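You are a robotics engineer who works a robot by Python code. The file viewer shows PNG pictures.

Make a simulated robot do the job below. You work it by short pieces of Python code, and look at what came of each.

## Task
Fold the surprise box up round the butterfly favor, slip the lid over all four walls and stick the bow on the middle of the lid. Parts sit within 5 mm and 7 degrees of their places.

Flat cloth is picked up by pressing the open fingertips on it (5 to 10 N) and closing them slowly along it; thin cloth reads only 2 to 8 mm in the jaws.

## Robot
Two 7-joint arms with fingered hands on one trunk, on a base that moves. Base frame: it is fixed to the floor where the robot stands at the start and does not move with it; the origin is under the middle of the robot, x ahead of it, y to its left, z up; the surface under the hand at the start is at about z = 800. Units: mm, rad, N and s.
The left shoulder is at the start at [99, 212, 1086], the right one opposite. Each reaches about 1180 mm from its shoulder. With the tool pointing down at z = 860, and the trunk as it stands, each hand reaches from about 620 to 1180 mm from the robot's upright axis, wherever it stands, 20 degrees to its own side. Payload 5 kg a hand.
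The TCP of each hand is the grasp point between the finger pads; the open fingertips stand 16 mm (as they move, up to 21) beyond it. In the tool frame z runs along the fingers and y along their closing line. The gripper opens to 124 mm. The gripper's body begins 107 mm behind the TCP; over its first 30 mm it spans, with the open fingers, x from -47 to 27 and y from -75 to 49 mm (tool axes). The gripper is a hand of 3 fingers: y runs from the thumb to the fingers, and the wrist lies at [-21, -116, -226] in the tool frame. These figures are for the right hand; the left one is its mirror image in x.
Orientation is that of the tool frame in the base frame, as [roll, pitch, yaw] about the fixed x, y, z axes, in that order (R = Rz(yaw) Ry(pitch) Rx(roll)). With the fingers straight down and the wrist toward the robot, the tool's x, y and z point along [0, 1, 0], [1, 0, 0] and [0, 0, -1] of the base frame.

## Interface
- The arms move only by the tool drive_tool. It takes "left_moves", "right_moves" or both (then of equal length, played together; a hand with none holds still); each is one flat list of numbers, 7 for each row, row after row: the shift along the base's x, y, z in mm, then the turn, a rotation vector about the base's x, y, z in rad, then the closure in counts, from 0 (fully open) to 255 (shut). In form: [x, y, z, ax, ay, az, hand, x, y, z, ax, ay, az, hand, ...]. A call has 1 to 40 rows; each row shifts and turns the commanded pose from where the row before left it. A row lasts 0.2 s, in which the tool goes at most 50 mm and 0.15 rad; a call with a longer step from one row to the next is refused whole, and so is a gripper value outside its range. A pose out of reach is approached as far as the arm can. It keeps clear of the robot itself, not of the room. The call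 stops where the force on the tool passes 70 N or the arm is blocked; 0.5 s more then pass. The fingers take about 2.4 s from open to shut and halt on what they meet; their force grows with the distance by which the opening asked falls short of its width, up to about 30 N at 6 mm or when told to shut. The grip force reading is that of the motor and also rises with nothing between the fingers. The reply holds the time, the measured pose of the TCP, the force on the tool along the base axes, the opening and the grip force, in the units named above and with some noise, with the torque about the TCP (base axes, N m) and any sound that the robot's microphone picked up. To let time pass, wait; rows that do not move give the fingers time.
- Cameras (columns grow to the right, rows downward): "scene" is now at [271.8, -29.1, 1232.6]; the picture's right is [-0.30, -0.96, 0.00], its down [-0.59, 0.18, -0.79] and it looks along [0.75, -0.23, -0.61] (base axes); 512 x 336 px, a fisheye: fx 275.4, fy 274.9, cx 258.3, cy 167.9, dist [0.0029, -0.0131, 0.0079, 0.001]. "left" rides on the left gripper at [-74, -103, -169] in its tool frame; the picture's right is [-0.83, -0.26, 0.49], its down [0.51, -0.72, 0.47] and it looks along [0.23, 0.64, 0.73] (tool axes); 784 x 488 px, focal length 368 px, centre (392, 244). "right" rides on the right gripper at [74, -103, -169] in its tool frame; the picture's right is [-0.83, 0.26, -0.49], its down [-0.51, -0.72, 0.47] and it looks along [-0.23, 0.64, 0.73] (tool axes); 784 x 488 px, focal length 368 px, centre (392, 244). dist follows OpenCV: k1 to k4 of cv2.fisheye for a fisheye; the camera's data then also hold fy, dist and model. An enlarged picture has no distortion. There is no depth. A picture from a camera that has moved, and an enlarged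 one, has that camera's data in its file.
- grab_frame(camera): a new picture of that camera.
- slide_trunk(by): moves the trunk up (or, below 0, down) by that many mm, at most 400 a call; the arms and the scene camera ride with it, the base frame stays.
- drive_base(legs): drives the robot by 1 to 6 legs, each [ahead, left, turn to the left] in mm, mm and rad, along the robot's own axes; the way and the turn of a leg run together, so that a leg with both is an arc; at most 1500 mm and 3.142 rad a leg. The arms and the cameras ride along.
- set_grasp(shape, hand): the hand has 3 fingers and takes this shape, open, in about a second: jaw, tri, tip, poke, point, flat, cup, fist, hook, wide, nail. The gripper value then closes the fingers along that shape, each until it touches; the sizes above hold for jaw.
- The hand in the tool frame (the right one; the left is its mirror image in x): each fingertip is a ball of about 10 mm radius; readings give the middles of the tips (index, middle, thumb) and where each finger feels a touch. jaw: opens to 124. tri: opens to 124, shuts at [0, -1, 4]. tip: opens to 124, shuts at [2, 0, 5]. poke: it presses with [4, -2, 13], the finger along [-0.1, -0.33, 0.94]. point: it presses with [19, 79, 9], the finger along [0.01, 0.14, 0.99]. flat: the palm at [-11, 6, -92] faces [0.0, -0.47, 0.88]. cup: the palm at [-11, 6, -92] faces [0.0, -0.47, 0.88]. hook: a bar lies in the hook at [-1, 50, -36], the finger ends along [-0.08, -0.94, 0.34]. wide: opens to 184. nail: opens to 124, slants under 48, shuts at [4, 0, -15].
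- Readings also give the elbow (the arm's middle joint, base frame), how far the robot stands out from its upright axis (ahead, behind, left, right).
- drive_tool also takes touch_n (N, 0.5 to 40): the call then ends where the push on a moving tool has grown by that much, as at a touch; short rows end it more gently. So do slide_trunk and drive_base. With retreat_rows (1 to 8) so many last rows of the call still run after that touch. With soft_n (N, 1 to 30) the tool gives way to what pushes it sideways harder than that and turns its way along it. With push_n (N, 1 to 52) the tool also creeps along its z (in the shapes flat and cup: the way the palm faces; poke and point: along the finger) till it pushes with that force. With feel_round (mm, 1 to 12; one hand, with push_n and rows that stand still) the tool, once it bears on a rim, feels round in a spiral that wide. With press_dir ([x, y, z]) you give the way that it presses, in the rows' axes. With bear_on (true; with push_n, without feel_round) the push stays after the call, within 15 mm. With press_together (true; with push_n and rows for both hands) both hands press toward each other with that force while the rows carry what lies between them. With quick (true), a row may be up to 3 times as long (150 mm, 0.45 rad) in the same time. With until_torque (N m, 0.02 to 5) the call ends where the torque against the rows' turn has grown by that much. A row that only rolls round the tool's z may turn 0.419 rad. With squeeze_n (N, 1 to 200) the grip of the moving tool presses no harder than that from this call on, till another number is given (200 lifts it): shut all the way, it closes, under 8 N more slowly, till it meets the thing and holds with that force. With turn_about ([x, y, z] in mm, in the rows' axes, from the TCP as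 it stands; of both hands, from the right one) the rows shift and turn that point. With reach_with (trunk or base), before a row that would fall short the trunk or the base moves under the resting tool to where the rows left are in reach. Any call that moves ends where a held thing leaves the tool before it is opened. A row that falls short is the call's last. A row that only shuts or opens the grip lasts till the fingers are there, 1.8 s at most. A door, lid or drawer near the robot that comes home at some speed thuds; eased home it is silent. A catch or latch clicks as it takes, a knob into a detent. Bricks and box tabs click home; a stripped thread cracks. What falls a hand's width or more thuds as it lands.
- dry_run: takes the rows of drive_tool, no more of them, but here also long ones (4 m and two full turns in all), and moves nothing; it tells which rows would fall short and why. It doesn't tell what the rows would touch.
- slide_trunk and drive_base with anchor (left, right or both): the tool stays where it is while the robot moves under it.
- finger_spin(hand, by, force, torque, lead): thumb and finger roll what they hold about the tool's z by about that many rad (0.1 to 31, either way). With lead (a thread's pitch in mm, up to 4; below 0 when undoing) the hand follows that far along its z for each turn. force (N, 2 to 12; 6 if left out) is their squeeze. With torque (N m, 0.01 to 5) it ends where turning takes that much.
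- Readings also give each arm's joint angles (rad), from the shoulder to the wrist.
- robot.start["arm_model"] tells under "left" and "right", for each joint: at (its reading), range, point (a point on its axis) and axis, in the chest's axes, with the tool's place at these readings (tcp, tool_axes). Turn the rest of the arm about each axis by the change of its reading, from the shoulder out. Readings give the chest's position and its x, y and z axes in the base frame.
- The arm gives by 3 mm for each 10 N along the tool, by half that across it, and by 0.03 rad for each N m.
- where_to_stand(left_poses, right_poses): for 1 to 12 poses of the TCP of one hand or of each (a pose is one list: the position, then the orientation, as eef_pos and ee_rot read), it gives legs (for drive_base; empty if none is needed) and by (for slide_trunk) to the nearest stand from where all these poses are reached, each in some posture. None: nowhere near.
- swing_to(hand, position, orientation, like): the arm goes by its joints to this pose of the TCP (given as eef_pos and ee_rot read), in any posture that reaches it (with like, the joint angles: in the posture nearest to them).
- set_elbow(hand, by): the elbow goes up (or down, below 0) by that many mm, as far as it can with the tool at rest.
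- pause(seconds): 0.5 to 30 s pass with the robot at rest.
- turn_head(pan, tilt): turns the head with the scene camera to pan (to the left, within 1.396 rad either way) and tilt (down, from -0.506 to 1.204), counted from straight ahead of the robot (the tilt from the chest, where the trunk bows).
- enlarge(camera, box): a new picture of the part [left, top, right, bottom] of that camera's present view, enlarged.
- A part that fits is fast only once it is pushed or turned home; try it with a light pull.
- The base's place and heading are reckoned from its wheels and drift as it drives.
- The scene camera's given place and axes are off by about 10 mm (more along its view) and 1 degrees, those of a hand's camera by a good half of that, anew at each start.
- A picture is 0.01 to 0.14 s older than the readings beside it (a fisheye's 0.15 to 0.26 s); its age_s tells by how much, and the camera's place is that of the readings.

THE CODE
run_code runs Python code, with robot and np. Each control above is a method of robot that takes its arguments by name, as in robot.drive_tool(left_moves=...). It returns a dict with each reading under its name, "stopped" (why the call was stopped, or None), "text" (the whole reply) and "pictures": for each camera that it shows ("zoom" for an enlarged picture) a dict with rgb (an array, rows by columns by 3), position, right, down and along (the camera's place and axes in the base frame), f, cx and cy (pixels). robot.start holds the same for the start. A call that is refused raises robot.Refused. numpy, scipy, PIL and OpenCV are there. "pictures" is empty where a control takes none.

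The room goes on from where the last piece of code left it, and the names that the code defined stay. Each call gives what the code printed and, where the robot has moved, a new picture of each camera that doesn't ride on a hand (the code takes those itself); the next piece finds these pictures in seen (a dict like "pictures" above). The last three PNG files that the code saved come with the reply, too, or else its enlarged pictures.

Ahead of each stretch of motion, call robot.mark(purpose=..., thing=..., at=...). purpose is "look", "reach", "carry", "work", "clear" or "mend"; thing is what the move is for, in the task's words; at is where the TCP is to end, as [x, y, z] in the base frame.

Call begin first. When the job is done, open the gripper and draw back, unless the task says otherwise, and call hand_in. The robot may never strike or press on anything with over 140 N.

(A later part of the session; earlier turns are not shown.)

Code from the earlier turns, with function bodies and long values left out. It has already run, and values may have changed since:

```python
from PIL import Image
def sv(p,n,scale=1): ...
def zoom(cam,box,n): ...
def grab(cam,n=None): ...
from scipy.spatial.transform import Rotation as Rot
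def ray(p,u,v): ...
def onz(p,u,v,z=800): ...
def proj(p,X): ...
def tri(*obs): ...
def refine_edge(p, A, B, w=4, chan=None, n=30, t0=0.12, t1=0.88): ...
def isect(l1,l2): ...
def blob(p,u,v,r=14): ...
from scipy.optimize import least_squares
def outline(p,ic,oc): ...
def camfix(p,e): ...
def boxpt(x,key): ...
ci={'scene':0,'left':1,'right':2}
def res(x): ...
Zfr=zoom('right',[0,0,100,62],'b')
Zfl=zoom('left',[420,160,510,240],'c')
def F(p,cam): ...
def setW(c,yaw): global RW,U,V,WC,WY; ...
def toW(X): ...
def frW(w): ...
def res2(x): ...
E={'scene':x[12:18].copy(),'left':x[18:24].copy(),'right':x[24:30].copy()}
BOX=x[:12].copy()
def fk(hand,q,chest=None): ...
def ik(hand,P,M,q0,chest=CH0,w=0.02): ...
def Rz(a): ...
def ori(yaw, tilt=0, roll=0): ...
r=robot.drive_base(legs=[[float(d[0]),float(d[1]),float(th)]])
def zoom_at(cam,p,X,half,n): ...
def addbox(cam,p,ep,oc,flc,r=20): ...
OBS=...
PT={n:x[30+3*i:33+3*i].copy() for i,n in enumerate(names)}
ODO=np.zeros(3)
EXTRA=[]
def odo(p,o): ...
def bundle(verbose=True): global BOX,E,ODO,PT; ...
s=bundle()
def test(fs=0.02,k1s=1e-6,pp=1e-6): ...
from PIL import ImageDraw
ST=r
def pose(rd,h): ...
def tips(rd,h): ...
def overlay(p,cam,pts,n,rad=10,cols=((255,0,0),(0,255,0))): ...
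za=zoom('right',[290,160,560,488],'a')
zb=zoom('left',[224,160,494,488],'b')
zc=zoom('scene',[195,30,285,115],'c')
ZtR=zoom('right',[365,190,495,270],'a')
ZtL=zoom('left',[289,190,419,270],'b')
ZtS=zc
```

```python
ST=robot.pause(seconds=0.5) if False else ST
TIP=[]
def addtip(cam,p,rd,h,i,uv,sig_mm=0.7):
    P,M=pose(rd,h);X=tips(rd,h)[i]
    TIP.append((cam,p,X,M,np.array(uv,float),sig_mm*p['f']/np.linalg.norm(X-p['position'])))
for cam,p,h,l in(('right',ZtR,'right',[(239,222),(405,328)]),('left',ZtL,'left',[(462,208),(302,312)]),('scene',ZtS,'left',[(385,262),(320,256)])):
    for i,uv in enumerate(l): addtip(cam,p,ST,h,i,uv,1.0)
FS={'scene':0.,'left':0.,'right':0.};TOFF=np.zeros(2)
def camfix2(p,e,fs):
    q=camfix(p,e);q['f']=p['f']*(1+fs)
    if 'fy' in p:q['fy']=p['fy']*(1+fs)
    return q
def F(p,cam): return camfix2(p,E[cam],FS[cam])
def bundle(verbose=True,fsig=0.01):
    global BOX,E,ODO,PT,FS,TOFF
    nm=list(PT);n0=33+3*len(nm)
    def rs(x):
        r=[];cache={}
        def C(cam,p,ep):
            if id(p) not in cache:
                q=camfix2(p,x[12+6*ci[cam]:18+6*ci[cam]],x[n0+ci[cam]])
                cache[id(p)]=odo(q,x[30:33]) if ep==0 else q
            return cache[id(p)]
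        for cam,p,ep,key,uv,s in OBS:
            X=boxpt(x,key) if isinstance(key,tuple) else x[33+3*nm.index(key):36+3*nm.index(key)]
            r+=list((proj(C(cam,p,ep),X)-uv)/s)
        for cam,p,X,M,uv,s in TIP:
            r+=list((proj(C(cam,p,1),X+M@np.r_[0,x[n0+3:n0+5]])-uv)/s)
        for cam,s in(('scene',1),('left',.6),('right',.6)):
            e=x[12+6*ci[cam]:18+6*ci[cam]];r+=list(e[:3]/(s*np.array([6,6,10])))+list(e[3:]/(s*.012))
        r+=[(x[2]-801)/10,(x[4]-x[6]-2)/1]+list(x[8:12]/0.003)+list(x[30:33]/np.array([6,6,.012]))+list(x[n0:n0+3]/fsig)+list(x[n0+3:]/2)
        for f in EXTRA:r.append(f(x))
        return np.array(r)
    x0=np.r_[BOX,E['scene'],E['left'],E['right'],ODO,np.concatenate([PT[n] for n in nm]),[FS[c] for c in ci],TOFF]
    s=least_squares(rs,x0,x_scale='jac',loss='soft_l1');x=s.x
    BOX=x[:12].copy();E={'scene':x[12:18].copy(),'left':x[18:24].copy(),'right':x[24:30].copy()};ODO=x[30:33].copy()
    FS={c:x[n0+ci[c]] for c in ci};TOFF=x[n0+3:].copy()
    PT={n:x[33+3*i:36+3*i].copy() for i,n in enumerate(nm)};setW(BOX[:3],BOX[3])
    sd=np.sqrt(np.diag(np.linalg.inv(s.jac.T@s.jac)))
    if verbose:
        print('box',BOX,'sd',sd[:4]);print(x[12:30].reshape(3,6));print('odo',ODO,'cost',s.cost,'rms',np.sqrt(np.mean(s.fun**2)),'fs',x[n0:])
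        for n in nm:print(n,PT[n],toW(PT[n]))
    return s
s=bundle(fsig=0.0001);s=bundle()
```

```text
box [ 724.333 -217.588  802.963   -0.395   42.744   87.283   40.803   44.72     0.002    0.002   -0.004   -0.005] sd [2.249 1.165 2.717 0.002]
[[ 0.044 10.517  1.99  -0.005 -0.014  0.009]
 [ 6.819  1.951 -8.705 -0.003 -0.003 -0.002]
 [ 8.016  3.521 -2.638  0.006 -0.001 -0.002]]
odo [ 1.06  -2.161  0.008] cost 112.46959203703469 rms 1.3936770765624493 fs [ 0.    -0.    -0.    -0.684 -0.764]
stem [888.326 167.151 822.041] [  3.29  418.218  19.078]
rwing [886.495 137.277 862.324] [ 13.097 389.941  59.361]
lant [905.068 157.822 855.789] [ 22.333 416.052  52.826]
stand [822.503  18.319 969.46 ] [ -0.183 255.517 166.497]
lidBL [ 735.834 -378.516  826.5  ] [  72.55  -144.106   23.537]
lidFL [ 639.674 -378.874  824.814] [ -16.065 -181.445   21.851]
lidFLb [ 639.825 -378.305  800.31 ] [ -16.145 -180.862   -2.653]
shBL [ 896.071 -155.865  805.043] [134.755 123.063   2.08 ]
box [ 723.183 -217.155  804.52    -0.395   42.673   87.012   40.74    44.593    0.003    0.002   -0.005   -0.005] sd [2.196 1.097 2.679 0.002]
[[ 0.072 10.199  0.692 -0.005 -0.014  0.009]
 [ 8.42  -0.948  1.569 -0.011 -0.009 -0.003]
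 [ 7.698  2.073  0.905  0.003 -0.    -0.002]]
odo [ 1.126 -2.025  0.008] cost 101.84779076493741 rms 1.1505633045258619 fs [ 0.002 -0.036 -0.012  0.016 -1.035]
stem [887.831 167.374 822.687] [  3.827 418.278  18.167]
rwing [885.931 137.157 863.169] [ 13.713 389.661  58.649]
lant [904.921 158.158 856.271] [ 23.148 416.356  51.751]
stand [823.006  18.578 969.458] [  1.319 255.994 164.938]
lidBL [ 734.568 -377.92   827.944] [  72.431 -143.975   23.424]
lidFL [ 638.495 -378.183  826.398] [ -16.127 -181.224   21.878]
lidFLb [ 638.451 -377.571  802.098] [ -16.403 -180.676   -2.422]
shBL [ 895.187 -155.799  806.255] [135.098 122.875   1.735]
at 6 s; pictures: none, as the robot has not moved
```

```python
from scipy.interpolate import PchipInterpolator
from scipy.spatial.transform import Slerp
GR={'left':0,'right':0}
def cnt(w): return float(np.clip(255*(1-w/124),0,255))
def plan(h,wps,step=35,rstep=.13,n=None,start=None,ease=True):
    P0,M0=start if start is not None else pose(ST,h)
    Ps=[P0];Ms=[M0];Gs=[GR[h]]
    for w in wps:
        Ps.append(np.array(w[0],float) if w[0] is not None else Ps[-1]);Ms.append(w[1] if len(w)>1 and w[1] is not None else Ms[-1]);Gs.append(w[2] if len(w)>2 and w[2] is not None else Gs[-1])
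    T=[0]
    for i in range(1,len(Ps)):
        T.append(T[-1]+max(np.linalg.norm(Ps[i]-Ps[i-1])/step,Rot.from_matrix(Ms[i]@Ms[i-1].T).magnitude()/rstep,abs(Gs[i]-Gs[i-1])/22,1e-3))
    T=np.array(T);fp=PchipInterpolator(T,np.array(Ps)) if len(T)>2 else (lambda t:Ps[0]+np.outer(t/T[-1],Ps[1]-Ps[0]))
    sl=Slerp(T,Rot.from_matrix(np.array(Ms)))
    N=n or max(1,int(np.ceil(T[-1]+(1.0 if ease and T[-1]>2 else 0))))
    while True:
        w=np.ones(N)
        if ease and N>3:w[0]=w[-1]=.5
        t=np.r_[0,np.cumsum(w)/w.sum()*T[-1]];t[-1]=T[-1]
        P=fp(t);R=sl(t);G=np.interp(t,T,Gs)
        rows=np.array([np.r_[P[i+1]-P[i],(R[i+1]*R[i].inv()).as_rotvec(),round(G[i+1])] for i in range(N)])
        if n or (np.linalg.norm(rows[:,:3],axis=1).max()<49.5 and np.linalg.norm(rows[:,3:6],axis=1).max()<.148):return rows
        N+=1
def flat(rows): return [round(float(v),5) for v in np.array(rows).ravel()]
def show(r,hs=('left','right')):
    print('t',r['time_s'],'stopped',r['stopped'])
    for h in hs:
        P,M=pose(r,h)
        print(h,'W',toW(P),'rot',r[h+'_ee_rot'],'F',r[h+'_wrist_force'],'M',r[h+'_moment'],'w',r[h+'_gripper_width'],'g',r[h+'_gripper_force'],'elbowW',toW(r[h+'_elbow']),'q',r[h+'_joint angles'])
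        print('   tips',r[h+'_fingertips'],'W',np.round([toW(t) for t in tips(r,h)],1).tolist())
    std=('time_s','left_','right_','trunk travel','robot x','stands out','chest ','head pan')
    for l in r['text'].split('\n'):
        if not l.startswith(std) or 'touch' in l or 'feel' in l: print('  >',l)
def go(left=None,right=None,**kw):
    global ST
    a={}
    if left is not None:a['left_moves']=flat(left);GR['left']=left[-1][6]
    if right is not None:a['right_moves']=flat(right);GR['right']=right[-1][6]
    ST=robot.drive_tool(**a,**kw);show(ST,[h for h,v in(('left',left),('right',right)) if v is not None]);return ST
def dry(left=None,right=None):
    a={}
    if left is not None:a['left_moves']=flat(left)
    if right is not None:a['right_moves']=flat(right)
    print(robot.dry_run(**a)['text'])
def oW(yaw,tilt=0,roll=0): return ori(WY+yaw,tilt,roll)
l=odo(F(Zfl,'left'),ODO)
h_=onz(l,354,160,858);t_=onz(l,316,252,858);print('heading',np.degrees(np.arctan2(*(h_-t_)[[1,0]])))
a=onz(l,260,104,863);b=onz(l,441,117,863);print(np.degrees(np.arctan2(*(a-b)[[1,0]]))-90)
FY=np.radians(-45)-WY
Mg=oW(FY-np.pi/2)
rows=plan('left',[(frW([-90,375,235]),oW(-1.0),50),(frW([0,418,135]),Mg,cnt(78))])
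print(len(rows));dry(rows)
```

```text
heading -43.615044168687405
-45.74953743220606
17
every row is in reach
left fingertips at the last pose, as now bent (base frame): [[826.0, 126.0, 937.0], [844.0, 108.0, 936.0], [934.0, 221.0, 939.0]]
at 6 s; pictures: scene
```

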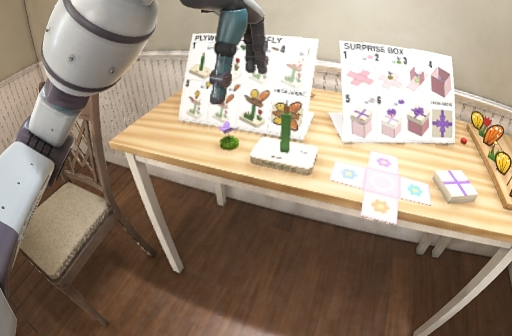

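```python
robot.mark(purpose='reach',thing='butterfly favor',at=frW([3,418,20]).tolist())
go(rows)
L2=grab('left')
ZL2=zoom_at('left',L2,PT['stem']+[0,0,10],90,'a')
S4=grab('scene')
Z4=zoom_at('scene',S4,PT['stem']+[0,0,60],48,'b')
```

```text
t 9.5 stopped None
left W [ -2.404 418.848 134.78 ] rot [3.136, 0.001, -0.787] F [-0.1, -0.1, -0.9] M [0.0, -0.03, 0.0] w 76.5 g 0.1 elbowW [-356.043  580.721  222.68 ] q [1.979, 0.775, -0.935, 1.11, 1.895, -1.944, -1.484]
   tips [[-7.7, 48.0, 4.6], [15.7, 48.0, 4.9], [0.0, -49.3, 4.2]] W [[-27.9, 377.4, 130.5], [-6.2, 368.5, 130.1], [16.4, 464.4, 130.3]]
  > left joints allow a turn about the tool's z of: [1.396, -4.538]
at 9 s; pictures: scene, a.png, scene.png, b.png
```

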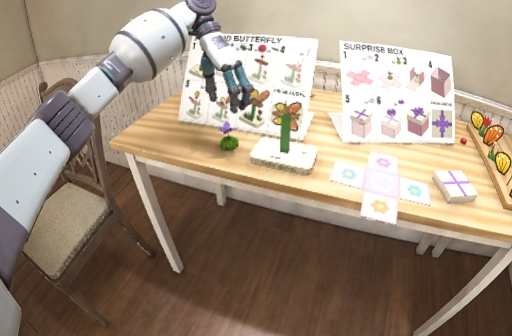

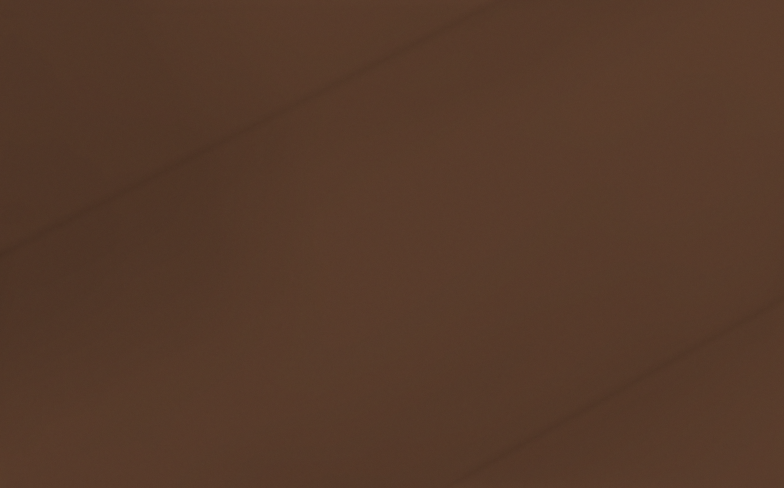

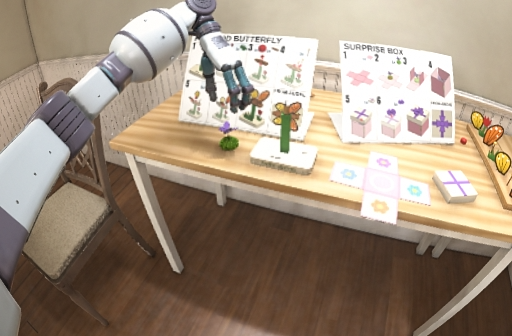

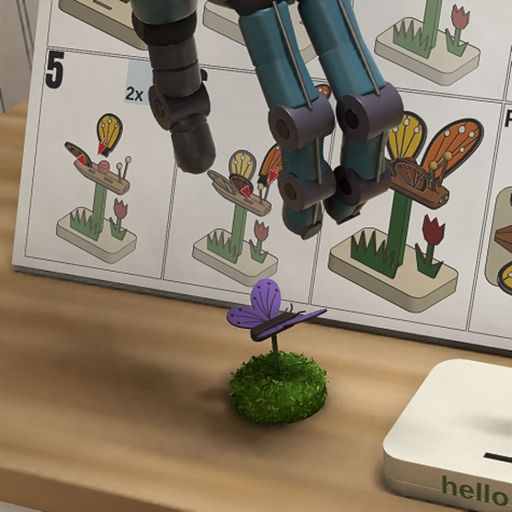

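```python
L2=grab('left');print(proj(F(L2,'left'),PT['stem']),{k:v for k,v in L2.items() if k!='rgb'})
```

```text
[443.695 366.698] {'position': array([ 903.9,  295.7, 1108.6]), 'right': array([-0.403,  0.771, -0.493]), 'down': array([ 0.867,  0.149, -0.476]), 'along': array([-0.294, -0.619, -0.728]), 'f': 367.8, 'cx': 392.0, 'cy': 244.0, 'age_s': 0.021}
at 9 s; pictures: left.png
```

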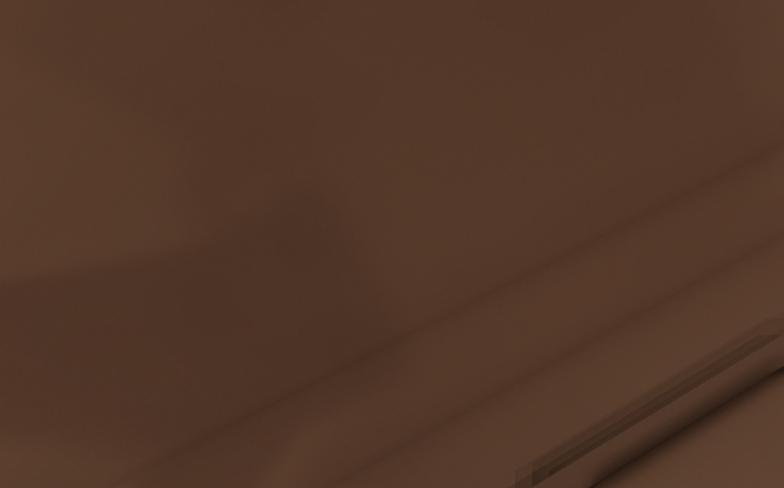

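```python
Z4b=zoom_at('scene',S4,PT['stem']+[0,0,15],24,'a')
addtip('scene',Z4,ST,'left',2,(194,153),1.0);addtip('scene',Z4,ST,'left',0,(302,216),1.0)
OBS+=[('scene',Z4,1,'stem',np.array([277,371.]),1.5),('scene',Z4,1,'rwing',np.array([326,310.]),1.5)]
s=bundle()
def circ(p,cam,C,R,n,zs=(0,),ep=1):
    im=Image.fromarray(p['rgb']).convert('RGB');d=ImageDraw.Draw(im);q=F(p,cam)
    if ep==0:q=odo(q,ODO)
    for z in zs:d.line([tuple(proj(q,np.array(C)+[R*np.cos(t),R*np.sin(t),z])) for t in np.linspace(0,6.2832,50)],fill=(255,0,0))
    im.save(n+'.png')
C=np.r_[PT['stem'][:2],WC[2]]
circ(Z4b,'scene',C,26,'a',(0,12));circ(Zfl,'left',C,26,'b',(0,12),0);circ(Zfr,'right',C,26,'c',(0,12),0)
```

```text
box [ 723.282 -216.934  803.955   -0.395   42.679   87.029   40.746   44.6      0.003    0.002   -0.004   -0.006] sd [2.108 1.103 2.697 0.002]
[[ 0.048 10.563  0.675 -0.005 -0.014  0.009]
 [ 8.66  -0.607  1.469 -0.012 -0.01  -0.003]
 [ 7.686  2.451  1.445  0.003 -0.001 -0.002]]
odo [ 1.074 -2.196  0.009] cost 105.7589579787446 rms 1.145724518280541 fs [ 0.002 -0.036 -0.012 -0.915 -1.266]
stem [887.659 167.911 822.221] [  3.761 418.463  18.266]
rwing [885.93  137.811 862.461] [ 13.739 390.012  58.506]
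lant [904.782 158.721 855.741] [ 23.102 416.563  51.786]
stand [822.937  18.872 968.959] [  1.323 255.995 165.004]
lidBL [ 734.764 -377.714  827.334] [  72.422 -144.004   23.379]
lidFL [ 638.725 -378.068  825.75 ] [ -16.098 -181.259   21.795]
lidFLb [ 638.678 -377.442  801.458] [ -16.382 -180.7     -2.497]
shBL [ 895.439 -155.496  805.531] [135.298 122.911   1.576]
at 9 s; pictures: a.png, b.png, c.png
```

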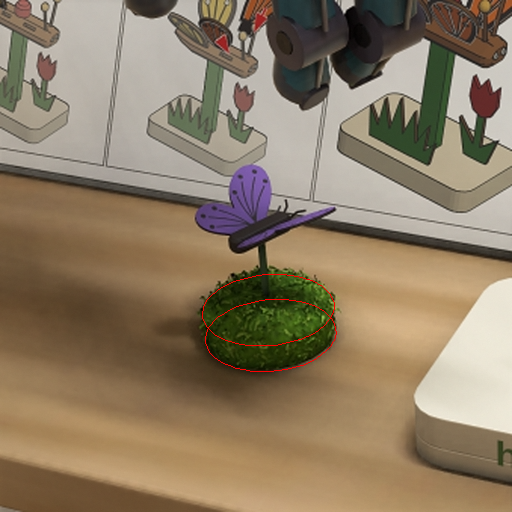

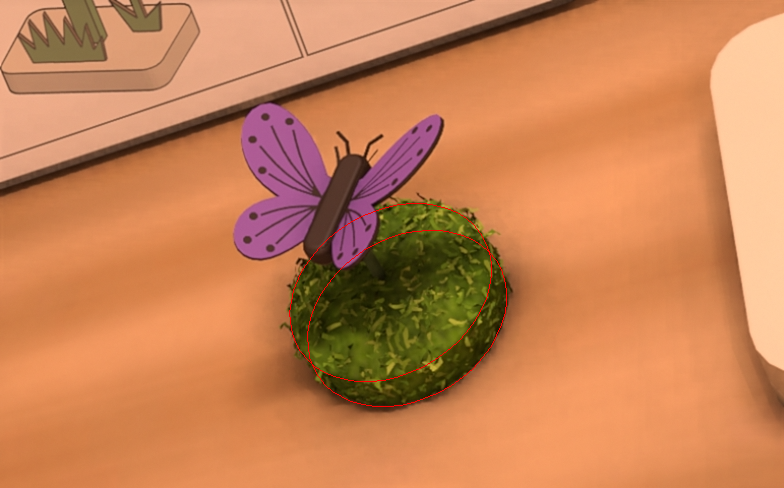

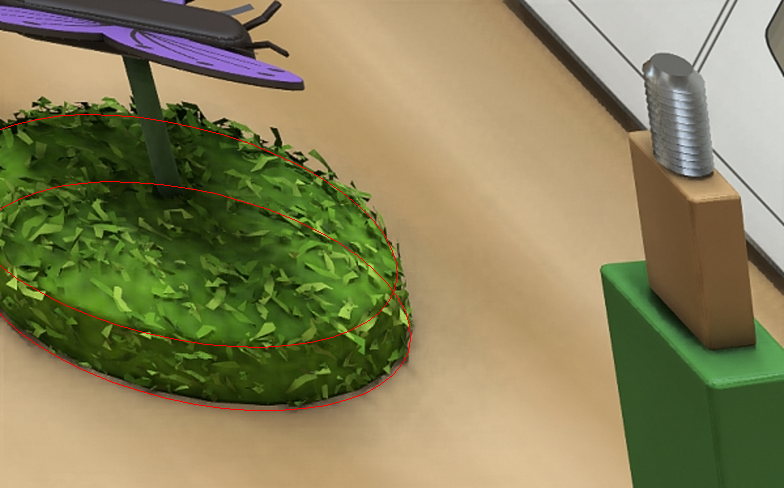

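```python
C=np.r_[PT['stem'][:2],WC[2]]
Pg=C-3.9*Mg[:,0]-0.7*Mg[:,1]
rows=plan('left',[(Pg+[0,0,80],Mg),(Pg+[0,0,25],Mg)],step=28)
go(rows)
go(np.array([[0,0,-3,0,0,0,GR['left']]]*6),touch_n=2.5)
S5=grab('scene');Z5=zoom_at('scene',S5,PT['stem']+[0,0,25],30,'a');L3=grab('left')
```

```text
t 11.0 stopped None
left W [  0.581 420.484  26.745] rot [-3.135, -0.001, -0.787] F [-0.4, -1.3, -0.2] M [0.01, -0.01, 0.01] w 77.1 g 0.0 elbowW [-369.693  586.686  190.245] q [1.894, 0.805, -1.045, 1.121, 1.895, -1.798, -1.592]
   tips [[-7.7, 48.0, 4.6], [15.7, 48.0, 4.9], [0.2, -50.4, 4.1]] W [[-24.9, 379.1, 21.8], [-3.2, 370.2, 21.5], [20.0, 467.0, 23.0]]
  > left joints allow a turn about the tool's z of: [1.396, -4.363]
t 12.8 stopped stopped in row 6 (left hand): the force on the tool changed by as much as was asked; the commanded pose now lies on the row's line, as far along as the tool got
left W [  1.388 421.145  13.545] rot [-3.136, 0.001, -0.786] F [-0.1, 0.2, -0.6] M [0.01, 0.02, -0.01] w 76.8 g 0.1 elbowW [-372.439  587.817  188.345] q [1.885, 0.805, -1.065, 1.115, 1.899, -1.775, -1.609]
   tips [[-7.7, 48.0, 4.6], [14.7, 49.3, 4.9], [0.2, -50.4, 4.1]] W [[-24.0, 379.7, 8.7], [-3.8, 370.0, 8.4], [20.8, 467.7, 9.7]]
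  > left_touch: [-, [9.9, 48.5, 15.7], -]
  > left joints allow a turn about the tool's z of: [1.396, -4.363]
  > stopped in row 6 (left hand): the force on the tool changed by as much as was asked; the commanded pose now lies on the row's line, as far along as the tool got
at 13 s; pictures: scene, scene.png, a.png, left.png
```

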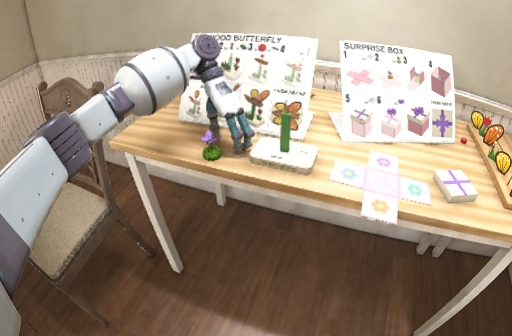

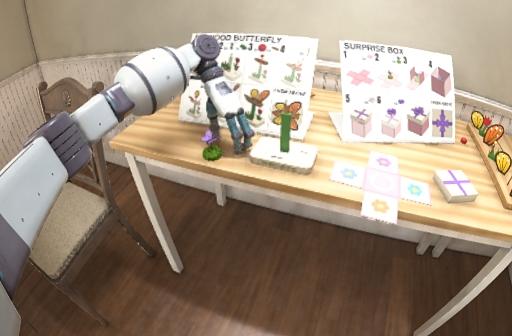

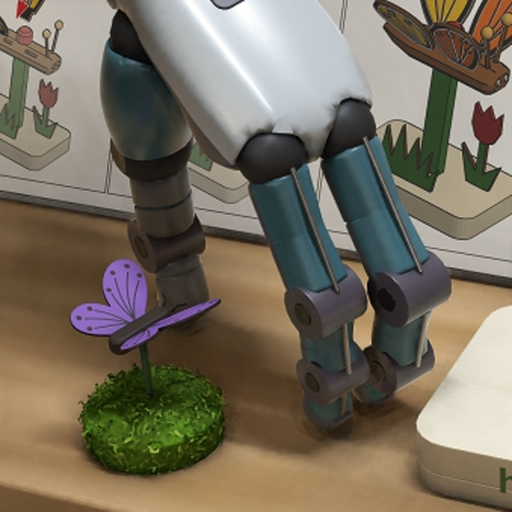

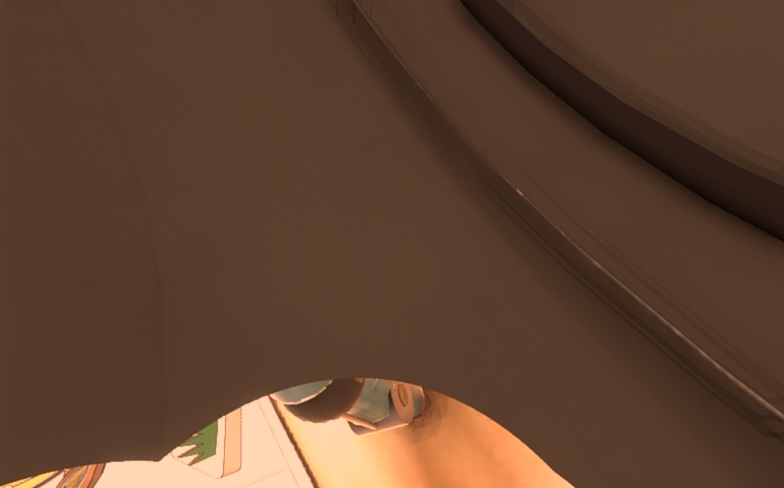

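```python
z5=F(Z5,'scene')
st=onz(z5,149,396,WC[2]+18);print('new stem',toW(st))
print('rwing',toW(onz(z5,220,301,WC[2]+58.5)),'lwing',toW(onz(z5,124,260,WC[2]+58.5)),'tail',toW(onz(z5,113,347,WC[2]+50)),'head',toW(onz(z5,178,309,WC[2]+50)))
z4=F(Z4b,'scene')
print('old rwing',toW(onz(z4,335,208,WC[2]+58.5)),'lwing',toW(onz(z4,250,165,WC[2]+58.5)),'tail',toW(onz(z4,232,247,WC[2]+50)),'head',toW(onz(z4,288,214,WC[2]+50)))
circ(Z5,'scene',C,26,'a',(0,12,58))
overlay(Z5,'scene',tips(ST,'left'),'b',cols=(None,(0,255,0)))
Z5c=zoom('scene',[170,115,270,185],'c')
print('edge',[toW(onz(F(S5,'scene'),*q,WC[2])) for q in [(110,142),(250,173),(330,192)]])
```

```text
new stem [-57.165 436.853  18.   ]
rwing [-45.001 408.999  58.5  ] lwing [-32.497 456.453  58.5  ] tail [-74.423 436.987  50.   ] head [-43.601 428.173  50.   ]
old rwing [ 12.724 390.543  58.5  ] lwing [ 30.956 436.625  58.5  ] tail [-14.489 420.875  50.   ] head [ 15.196 412.492  50.   ]
edge [array([-112.568,  800.616,    0.   ]), array([-86.563, 315.265,   0.   ]), array([-82.297, 120.194,   0.   ])]
at 13 s; pictures: a.png, b.png, c.png
```

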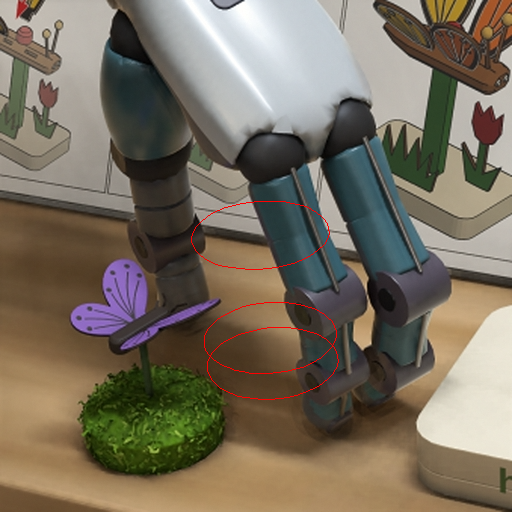

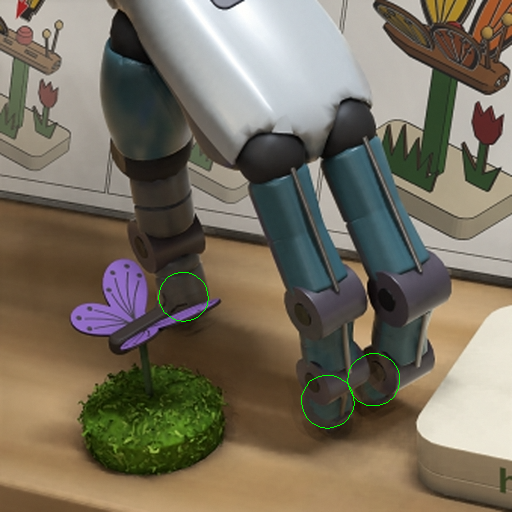

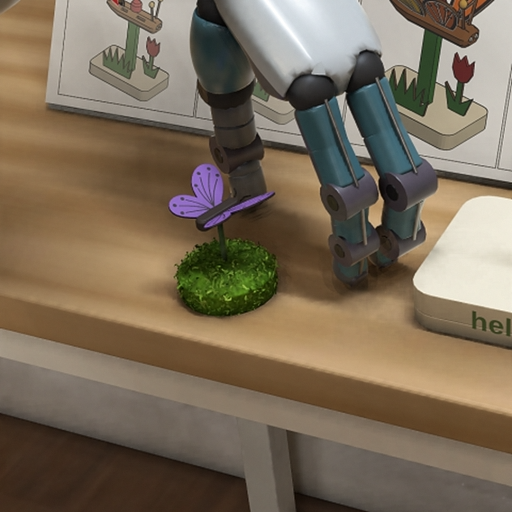

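```python
TZ=float((pose(ST,'left')[0]+pose(ST,'left')[1]@np.array([9.9,48.5,15.7]))[2]);print('table z',TZ)
EXTRA.append(lambda x:(x[2]-(TZ+1.0))/0.7)
s=bundle(False);print(BOX)
z5=F(Z5,'scene');st=onz(z5,149,396,WC[2]+18);print(toW(st))
C=np.r_[st[:2],TZ];FY=np.radians(-17);Mg=oW(FY-np.pi/2)
Pg=C-3.9*Mg[:,0]-0.7*Mg[:,1]+[0,0,16.8]
P,M=pose(ST,'left')
robot.mark(purpose='mend',thing='butterfly favor',at=Pg.tolist())
mid=Pg+26*Mg[:,0]+[0,0,2]
rows=plan('left',[(P+(mid-P)*.3+[0,0,3],None,cnt(80)),(mid,Mg,cnt(92))],step=9)
go(rows)
Z6=zoom('scene',[185,112,255,175],'a');print(toW(st),proj(F(Z6,'scene'),st))
```

```text
table z 801.519111231911
[ 723.952 -217.24   802.617   -0.395   42.725   87.132   40.792   44.655    0.003    0.002   -0.004   -0.006]
[-57.179 437.383  18.   ]
t 14.2 stopped None
left W [-36.248 431.571  16.083] rot [3.141, -0.005, -0.692] F [0.0, -0.4, 0.8] M [-0.02, 0.0, -0.02] w 91.5 g 0.0 elbowW [-412.979  624.791  181.583] q [1.82, 0.916, -1.023, 1.283, 1.932, -1.7, -1.487]
   tips [[-8.6, 55.2, 5.0], [16.4, 55.0, 4.3], [-0.8, -56.1, 3.7]] W [[-60.6, 381.3, 11.1], [-36.7, 374.2, 11.9], [-20.6, 485.4, 12.3]]
  > left joints allow a turn about the tool's z of: [1.571, -4.189]
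[-57.179 437.383  18.   ] [207.166 307.496]
at 14 s; pictures: scene, a.png
```

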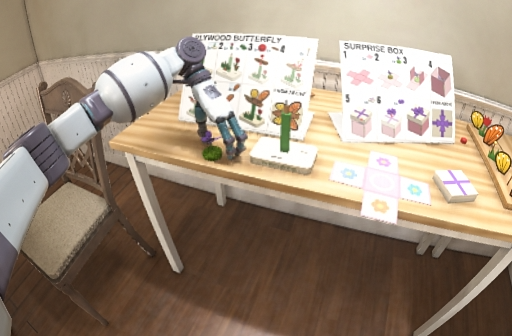

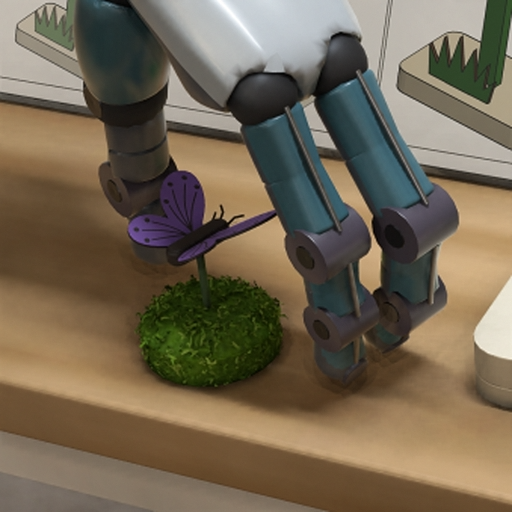

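```python
robot.mark(purpose='reach',thing='butterfly favor',at=Pg.tolist())
rows=plan('left',[(Pg,Mg,cnt(72))],step=8)
go(rows)
Z6=zoom('scene',[180,112,250,175],'a');print(proj(F(Z6,'scene'),st))
L4=grab('left')
```

```text
t 15.8 stopped None
left W [-60.246 439.775  16.283] rot [-3.137, 0.004, -0.685] F [0.2, -0.6, -0.1] M [0.01, -0.03, 0.01] w 70.2 g 0.1 elbowW [-434.384  641.333  179.683] q [1.789, 0.97, -1.007, 1.363, 1.944, -1.686, -1.457]
   tips [[-7.7, 45.0, 5.3], [16.1, 44.6, 5.0], [0.0, -45.9, 4.0]] W [[-80.5, 398.9, 10.8], [-57.6, 392.5, 11.0], [-47.1, 483.8, 12.5]]
  > left joints allow a turn about the tool's z of: [1.745, -4.189]
[243.122 308.134]
at 16 s; pictures: scene, a.png, left.png
```

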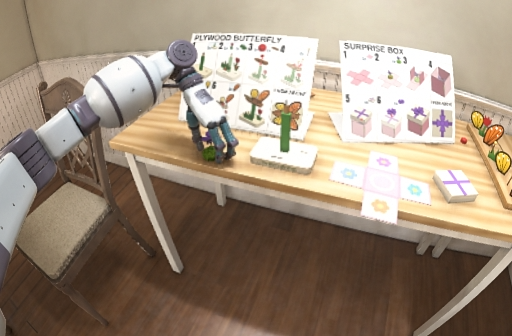

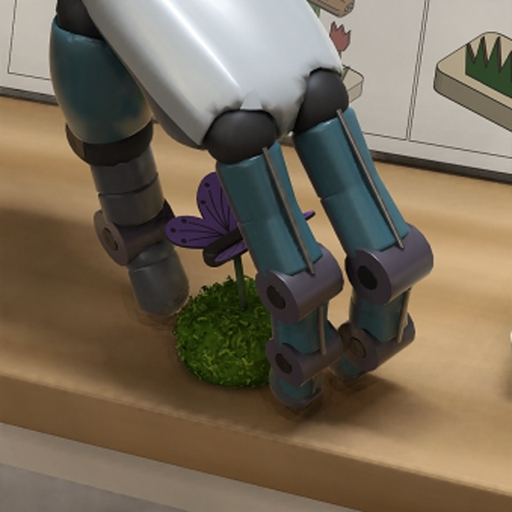

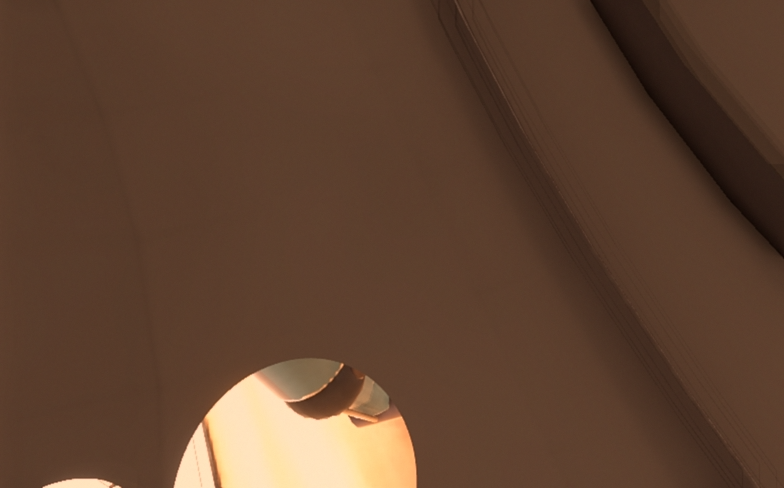

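```python
go(np.array([[0,0,-1.0,0,0,0,cnt(62)],[0,0,0,0,0,0,255],[0,0,0,0,0,0,255]]),squeeze_n=10)
Z6=zoom('scene',[180,112,250,175],'a');print(proj(F(Z6,'scene'),st))
```

```text
t 17.8 stopped None
left W [-60.008 438.683  15.783] rot [-3.137, 0.004, -0.685] F [-0.7, -0.5, 0.5] M [0.02, -0.02, -0.01] w 43.3 g 9.4 elbowW [-436.676  641.895  179.783] q [1.789, 0.97, -1.007, 1.361, 1.943, -1.686, -1.457]
   tips [[-9.1, 28.7, 4.3], [16.5, 31.1, 5.2], [0.3, -32.5, 3.5]] W [[-77.0, 413.8, 11.4], [-53.1, 404.2, 10.4], [-50.4, 469.8, 12.4]]
  > left_touch: [[-5.0, 22.2, 6.0], [14.5, 23.8, 6.4], [1.0, -25.8, 6.1]]
  > left joints allow a turn about the tool's z of: [1.745, -4.189]
[243.261 308.134]
at 18 s; pictures: scene, a.png
```

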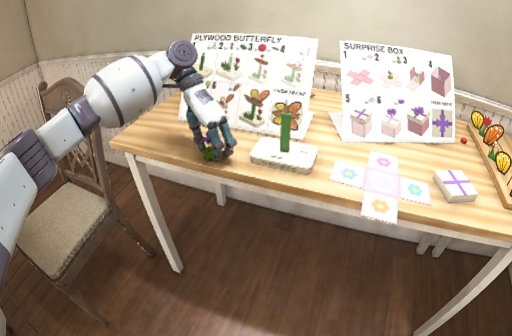

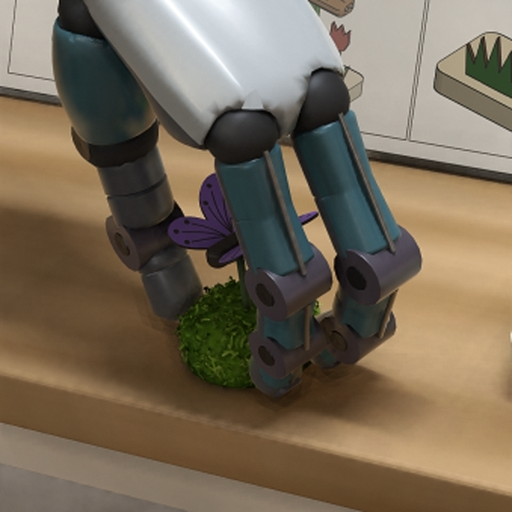

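```python
T3=np.array([[-5.0,22.2],[14.5,23.8],[1.0,-25.8]])
cc=np.linalg.solve(2*(T3[1:]-T3[0]),(T3[1:]**2).sum(1)-(T3[0]**2).sum());print(cc,np.linalg.norm(T3[0]-cc))
P,M=pose(ST,'left');FAV_T=np.r_[cc,P[2]-TZ];print(FAV_T,toW(P+M@FAV_T))
def chest(): return np.array(ST['chest position']),np.array(ST['chest axes']).T
def simik(h,rows,q=None,start=None,pr=4):
    q=np.array(ST[h+'_joint angles']) if q is None else q
    P,M=start or pose(ST,h);P=P.copy()
    for i,rw in enumerate(rows):
        P=P+rw[:3];M=Rot.from_rotvec(rw[3:6]).as_matrix()@M
        q,e,a=ik(h,P,M,q,chest())
        if i%pr==pr-1 or i==len(rows)-1:
            pts=fk(h,q,chest())[2];print(i,q,round(e,1),round(a,2),'elb',toW(pts[3]).round(),'wr',toW(pts[5]).round())
    return q
TP=np.array([19,79,0.])
for yaw,tilt,roll in [(0,.5,0),(.6,.5,0),(.9,.5,0),(1.2,.3,-.5),(.6,.3,0)]:
    M=oW(yaw,tilt,roll);Pt=frW([-120,0,-15])-M@TP
    rows=plan('right',[(Pt,M)]);print(yaw,tilt,roll,'dir',RW.T@M@[0,.14,.99]);simik('right',rows,pr=99);dry(right=rows)
```

```text
[ 6.696 -0.713] 25.72540429130028
[ 6.696 -0.713 16.881] [-53.431 437.542  -1.121]
0 0.5 0 dir [ 0.597 -0.    -0.802]
13 [ 2.606  0.314 -2.566  2.422 -2.862  1.572 -0.618] 1.0 0.06 elb [-281. -288.  436.] wr [-395.  -27.   97.]
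right hand would fall short: row 8, 9, 10, 11 (row 8: joint 4 at its end (1 is at the shoulder); short by 30.0 mm and 0.035 rad; another posture of the arm reaches the last pose; with reach_with the robot looks for a place from which the rows are in reach)
right fingertips at the last pose, as now bent (base frame): [[604.0, -178.0, 780.0], [596.0, -201.0, 780.0], [484.0, -138.0, 713.0]]
0.6 0.5 0 dir [ 0.493  0.337 -0.802]
12 [ 0.962  0.954 -0.652  2.318 -2.681  0.741 -2.582] 0.0 0.0 elb [-596. -535.   13.] wr [-328. -191.   90.]
every row is in reach
right fingertips at the last pose, as now bent (base frame): [[609.0, -182.0, 780.0], [616.0, -206.0, 780.0], [488.0, -216.0, 713.0]]
0.9 0.5 0 dir [ 0.371  0.468 -0.802]
12 [ 1.448  1.151 -1.156  2.151 -2.097  0.348 -3.002] 0.0 0.0 elb [-545. -581.  139.] wr [-262. -244.   90.]
every row is in reach
right fingertips at the last pose, as now bent (base frame): [[613.0, -182.0, 780.0], [627.0, -203.0, 780.0], [507.0, -251.0, 713.0]]
1.2 0.3 -0.5 dir [ 0.559  0.24  -0.794]
11 [ 2.259  1.117 -1.978  2.176 -2.404  0.302 -3.002] 0.0 0.0 elb [-479. -573.  282.] wr [-249. -221.  143.]
every row is in reach
right fingertips at the last pose, as now bent (base frame): [[617.0, -183.0, 786.0], [634.0, -198.0, 798.0], [542.0, -301.0, 755.0]]
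0.6 0.3 0 dir [ 0.352  0.241 -0.904]
12 [ 1.136  0.937 -0.704  2.321 -2.471  1.009 -2.636] 0.0 0.0 elb [-549. -529.   31.] wr [-306. -176.  143.]
every row is in reach
right fingertips at the last pose, as now bent (base frame): [[608.0, -182.0, 781.0], [615.0, -206.0, 781.0], [476.0, -219.0, 740.0]]
at 18 s; pictures: scene
```

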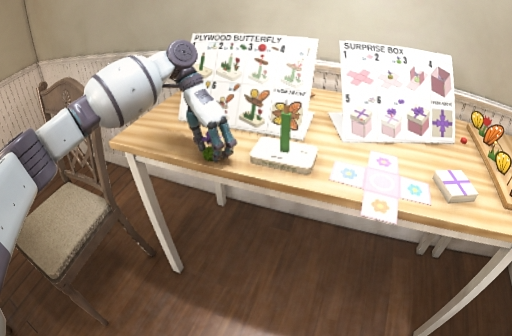

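```python
z6=F(Z6,'scene')
print('rwing',toW(onz(z6,318,213,WC[2]+58.5)),'lwing',toW(onz(z6,210,174,WC[2]+58.5)),'stem',toW(onz(z6,246,306,WC[2]+18)))
robot.mark(purpose='reach',thing='surprise box front wall',at=frW([-240,-90,70]).tolist())
ST=robot.set_grasp(shape='point',hand='right');show(ST,['right'])
P,M=pose(ST,'left')
Mp=oW(-np.pi/2)
Pp=WC-Mp@FAV_T
rl=plan('left',[(P+[0,0,30],None),(frW([-70,330,95]),Mp),(frW([-70,190,95]),Mp),(frW([-25,45,62]),Mp),(Pp+[0,0,28],Mp)],step=36)
MR=oW(.45,.4)
rr_=plan('right',[(frW([-165,-45,70])-MR@TP,MR,0)],n=len(rl))
print(len(rl));simik('right',rr_);dry(rl,rr_)
```

```text
rwing [-44.364 408.323  58.5  ] lwing [-34.723 459.215  58.5  ] stem [-55.574 437.15   18.   ]
t 19.4 stopped None
right W [-198.887 -278.198  285.683] rot [-3.14, 0.001, 1.169] F [0.2, 0.3, -0.4] M [0.0, -0.01, 0.0] w 0.0 g 0.1 elbowW [-493.992 -575.709  219.283] q [1.78, 1.101, -0.452, 2.197, -1.855, 1.883, -2.34]
   tips [[19.1, 80.0, -0.4], [-13.6, -9.6, -64.6], [24.0, 40.1, -33.7]] W [[-118.8, -259.7, 285.9], [-208.5, -291.7, 350.3], [-158.6, -254.5, 319.3]]
  > left_touch: [[-4.8, 21.6, 5.5], [13.6, 23.9, 5.1], [0.6, -26.0, 5.8]]
15
3 [ 1.594  1.142 -0.425  2.346 -1.938  1.67  -2.328] 0.0 0.0 elb [-526. -586.  188.] wr [-339. -271.  437.]
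7 [ 1.379  1.16  -0.438  2.474 -2.124  1.427 -2.323] 0.0 0.0 elb [-556. -590.  154.] wr [-362. -242.  349.]
11 [ 1.978  1.33  -1.387  2.513 -2.373  0.954 -2.108] 2.2 0.05 elb [-573. -613.  256.] wr [-368. -221.  264.]
14 [ 1.881  1.294 -1.461  2.513 -2.623  0.834 -2.043] 3.1 0.06 elb [-561. -608.  234.] wr [-374. -207.  206.]
right hand would fall short: row 11, 12, 13, 14 (row 11: joint 4 at its end (1 is at the shoulder); short by 23.0 mm and 0.052 rad; the last pose is in reach with the trunk moved by 50.0 mm; with reach_with the robot looks for a place from which the rows are in reach)
left fingertips at the last pose, as now bent (base frame): [[697.0, -238.0, 842.0], [719.0, -251.0, 842.0], [730.0, -184.0, 843.0]]
right fingertips at the last pose, as now bent (base frame): [[554.0, -195.0, 874.0], [449.0, -234.0, 896.0], [505.0, -192.0, 887.0]]
at 19 s; pictures: scene
```

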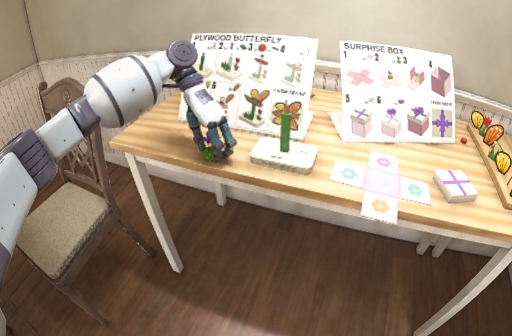

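```python
MR=oW(.45,.3)
rr_=plan('right',[(frW([-140,-75,75])-MR@TP,MR,0)],n=len(rl))
d=robot.dry_run(left_moves=flat(rl),right_moves=flat(rr_))['text'];print(d)
if 'every row' in d:
    robot.mark(purpose='carry',thing='butterfly favor',at=(Pp).tolist())
    go(rl,rr_)
    R2=grab('right');L5=grab('left')
```

```text
every row is in reach
left fingertips at the last pose, as now bent (base frame): [[697.0, -238.0, 842.0], [719.0, -251.0, 842.0], [730.0, -184.0, 843.0]]
right fingertips at the last pose, as now bent (base frame): [[567.0, -232.0, 879.0], [464.0, -271.0, 912.0], [519.0, -230.0, 897.0]]
t 22.9 stopped None
left W [-6.117 -0.012 44.783] rot [3.14, -0.002, -0.398] F [-0.7, -0.3, -0.6] M [0.02, 0.03, 0.02] w 43.1 g 10.1 elbowW [-276.471  433.033  170.283] q [1.923, 0.429, -1.157, 1.421, 1.665, -1.3, -0.674]
   tips [[-9.1, 27.8, 4.9], [16.5, 31.1, 5.2], [-0.2, -34.1, 3.8]] W [[-15.3, -27.8, 39.9], [10.3, -31.2, 39.7], [-6.2, 34.1, 40.9]]
right W [-199.495 -123.005   51.083] rot [2.839, 0.001, 1.626] F [-1.0, 0.3, 0.4] M [-0.02, 0.01, 0.03] w 0.0 g 0.0 elbowW [-576.356 -588.885  125.583] q [1.234, 1.159, -0.641, 2.463, -2.375, 1.077, -2.417]
   tips [[19.0, 76.9, 0.1], [-13.9, -8.9, -70.6], [23.0, 36.4, -32.8]] W [[-141.6, -73.9, 73.9], [-220.1, -148.3, 115.8], [-187.0, -91.4, 93.2]]
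  > left_touch: [[-6.0, 21.5, 5.3], [14.3, 23.6, 5.4], [0.4, -26.5, 5.4]]
  > left joints allow a turn about the tool's z of: [2.269, -3.84]
  > right joints allow a turn about the tool's z of: [0.175, -0.349]
at 23 s; pictures: scene, right.png, left.png
```

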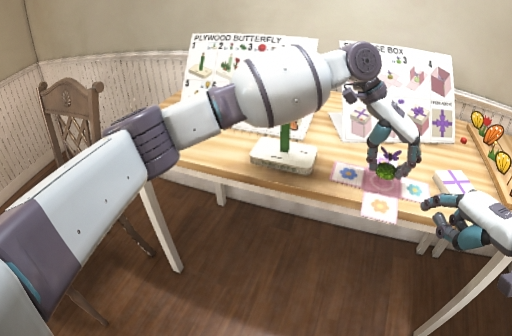

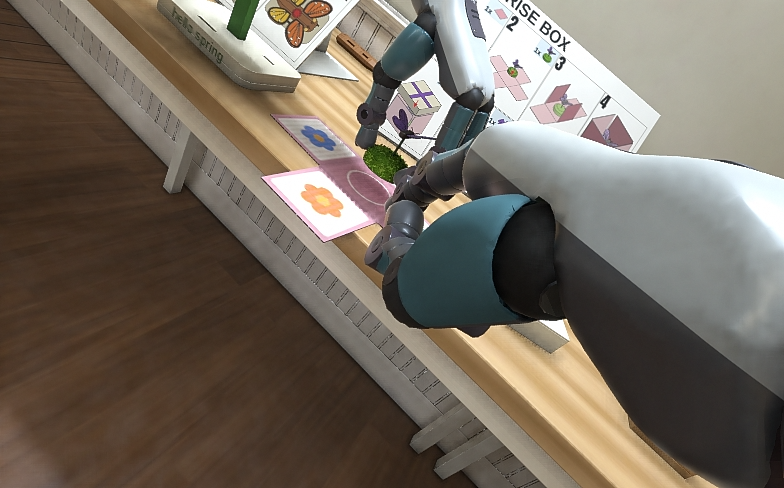

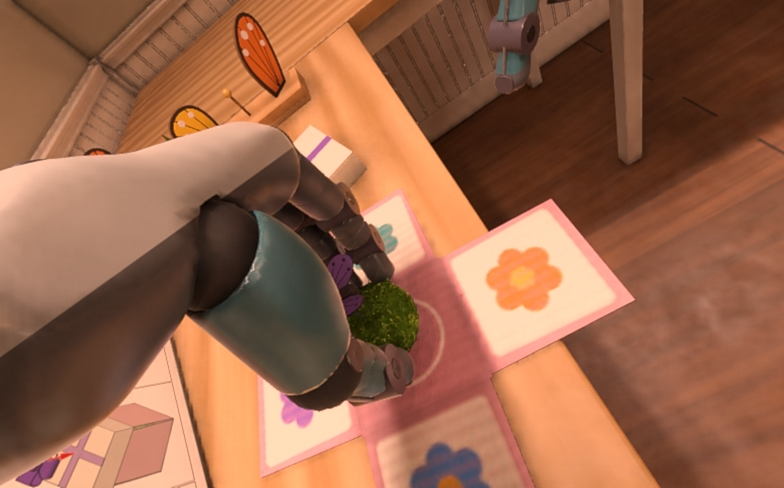

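```python
ZL5=zoom('left',[250,170,650,488],'a')
ZR2=zoom('right',[255,90,455,250],'b')
ZS7=zoom('scene',[325,125,440,230],'c')
```

```text
at 23 s; pictures: a.png, b.png, c.png
```

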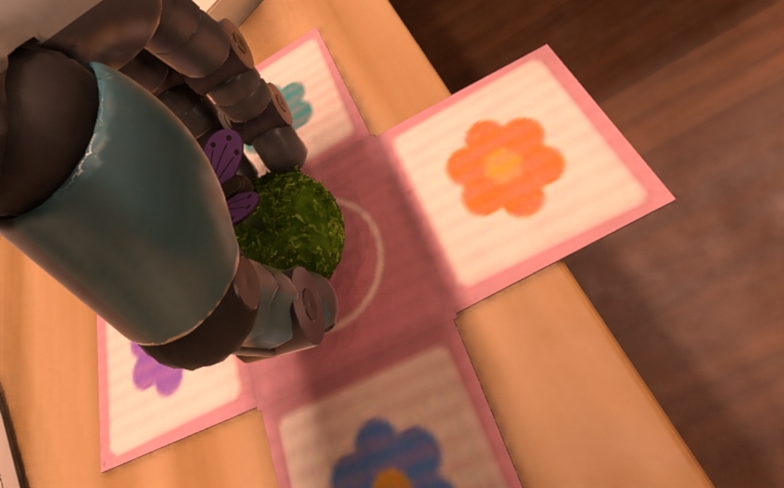

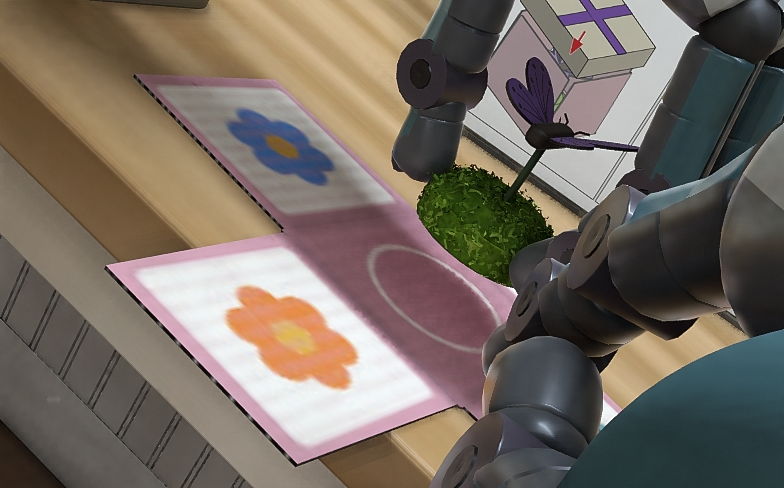

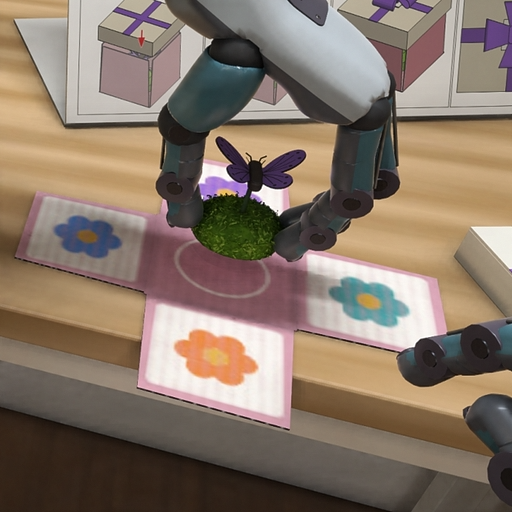

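```python
N=None
addbox('left',ZL5,1,[(N,(102,472)),(N,N),((676,199),(547,44)),((317,29),N)],[N,N,(503,162),N],r=30)
addbox('right',ZR2,1,[(N,N),((274,80),(135,74)),((106,265),(297,462)),(N,N)],[N,(281,147),(292,338),N],r=26)
addbox('scene',ZS7,1,[(N,N),((36,191),(15,257)),((138,388),(290,429)),(N,(437,277))],[N,(88,236),(216,356),(370,301)])
for n,o in {'stem2':[('right',ZR2,(509,199)),('scene',ZS7,(246,210))],'rw2':[('right',ZR2,(641,149)),('scene',ZS7,(305,151)),('left',ZL5,(232,129))],'lw2':[('right',ZR2,(536,57)),('scene',ZS7,(218,137))]}.items():
    PT[n]=tri(*[(F(p,c),*uv) for c,p,uv in o])[0]
    for c,p,uv in o:OBS.append((c,p,1,n,np.array(uv,float),2.0))
addtip('right',ZR2,ST,'left',2,(420,152),1.0);addtip('scene',ZS7,ST,'left',2,(183,211),1.0);addtip('scene',ZS7,ST,'left',0,(289,246),1.0);addtip('scene',ZS7,ST,'right',0,(418,367),1.0);addtip('left',ZL5,ST,'left',0,(285,150),1.0)
s=bundle()
P,M=pose(ST,'left');print('model',toW(P+M@FAV_T))
circ(ZL5,'left',P+M@FAV_T,26,'a',(0,12));circ(ZR2,'right',P+M@FAV_T,26,'b',(0,12));circ(ZS7,'scene',WC,27,'c')
```

```text
box [ 723.114 -216.365  802.732   -0.395   42.586   87.119   40.655   44.683    0.002    0.003   -0.003   -0.006] sd [0.449 0.426 0.658 0.001]
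[[ 0.284 12.242  1.167 -0.004 -0.015  0.009]
 [ 6.635 -0.128 -0.9   -0.011 -0.004 -0.001]
 [ 7.842  3.162  2.75   0.003 -0.004 -0.001]]
odo [ 1.399 -1.804  0.009] cost 177.15247210491685 rms 1.8637105026862952 fs [ 0.003 -0.023 -0.012 -0.39   0.129]
stem [887.302 168.242 821.575] [  3.654 418.171  18.844]
rwing [885.524 138.012 861.524] [ 13.638 389.582  58.792]
lant [904.575 159.125 854.895] [ 23.105 416.398  52.163]
stand [823.257  19.28  967.71 ] [  1.82  256.035 164.978]
lidBL [ 734.237 -376.967  826.354] [  72.031 -143.974   23.622]
lidFL [ 638.528 -377.413  824.548] [ -16.147 -181.192   21.817]
lidFLb [ 638.409 -376.714  800.38 ] [ -16.526 -180.592   -2.352]
shBL [ 894.902 -154.879  804.444] [134.932 122.822   1.712]
stem2 [ 722.971 -217.197  850.781] [ 0.188 -0.823 48.05 ]
rw2 [ 712.349 -238.39   891.758] [ -1.467 -24.471  89.026]
lw2 [ 747.955 -197.898  890.181] [15.829 26.6   87.45 ]
model [ 1.725  0.165 27.8  ]
at 23 s; pictures: a.png, b.png, c.png
```

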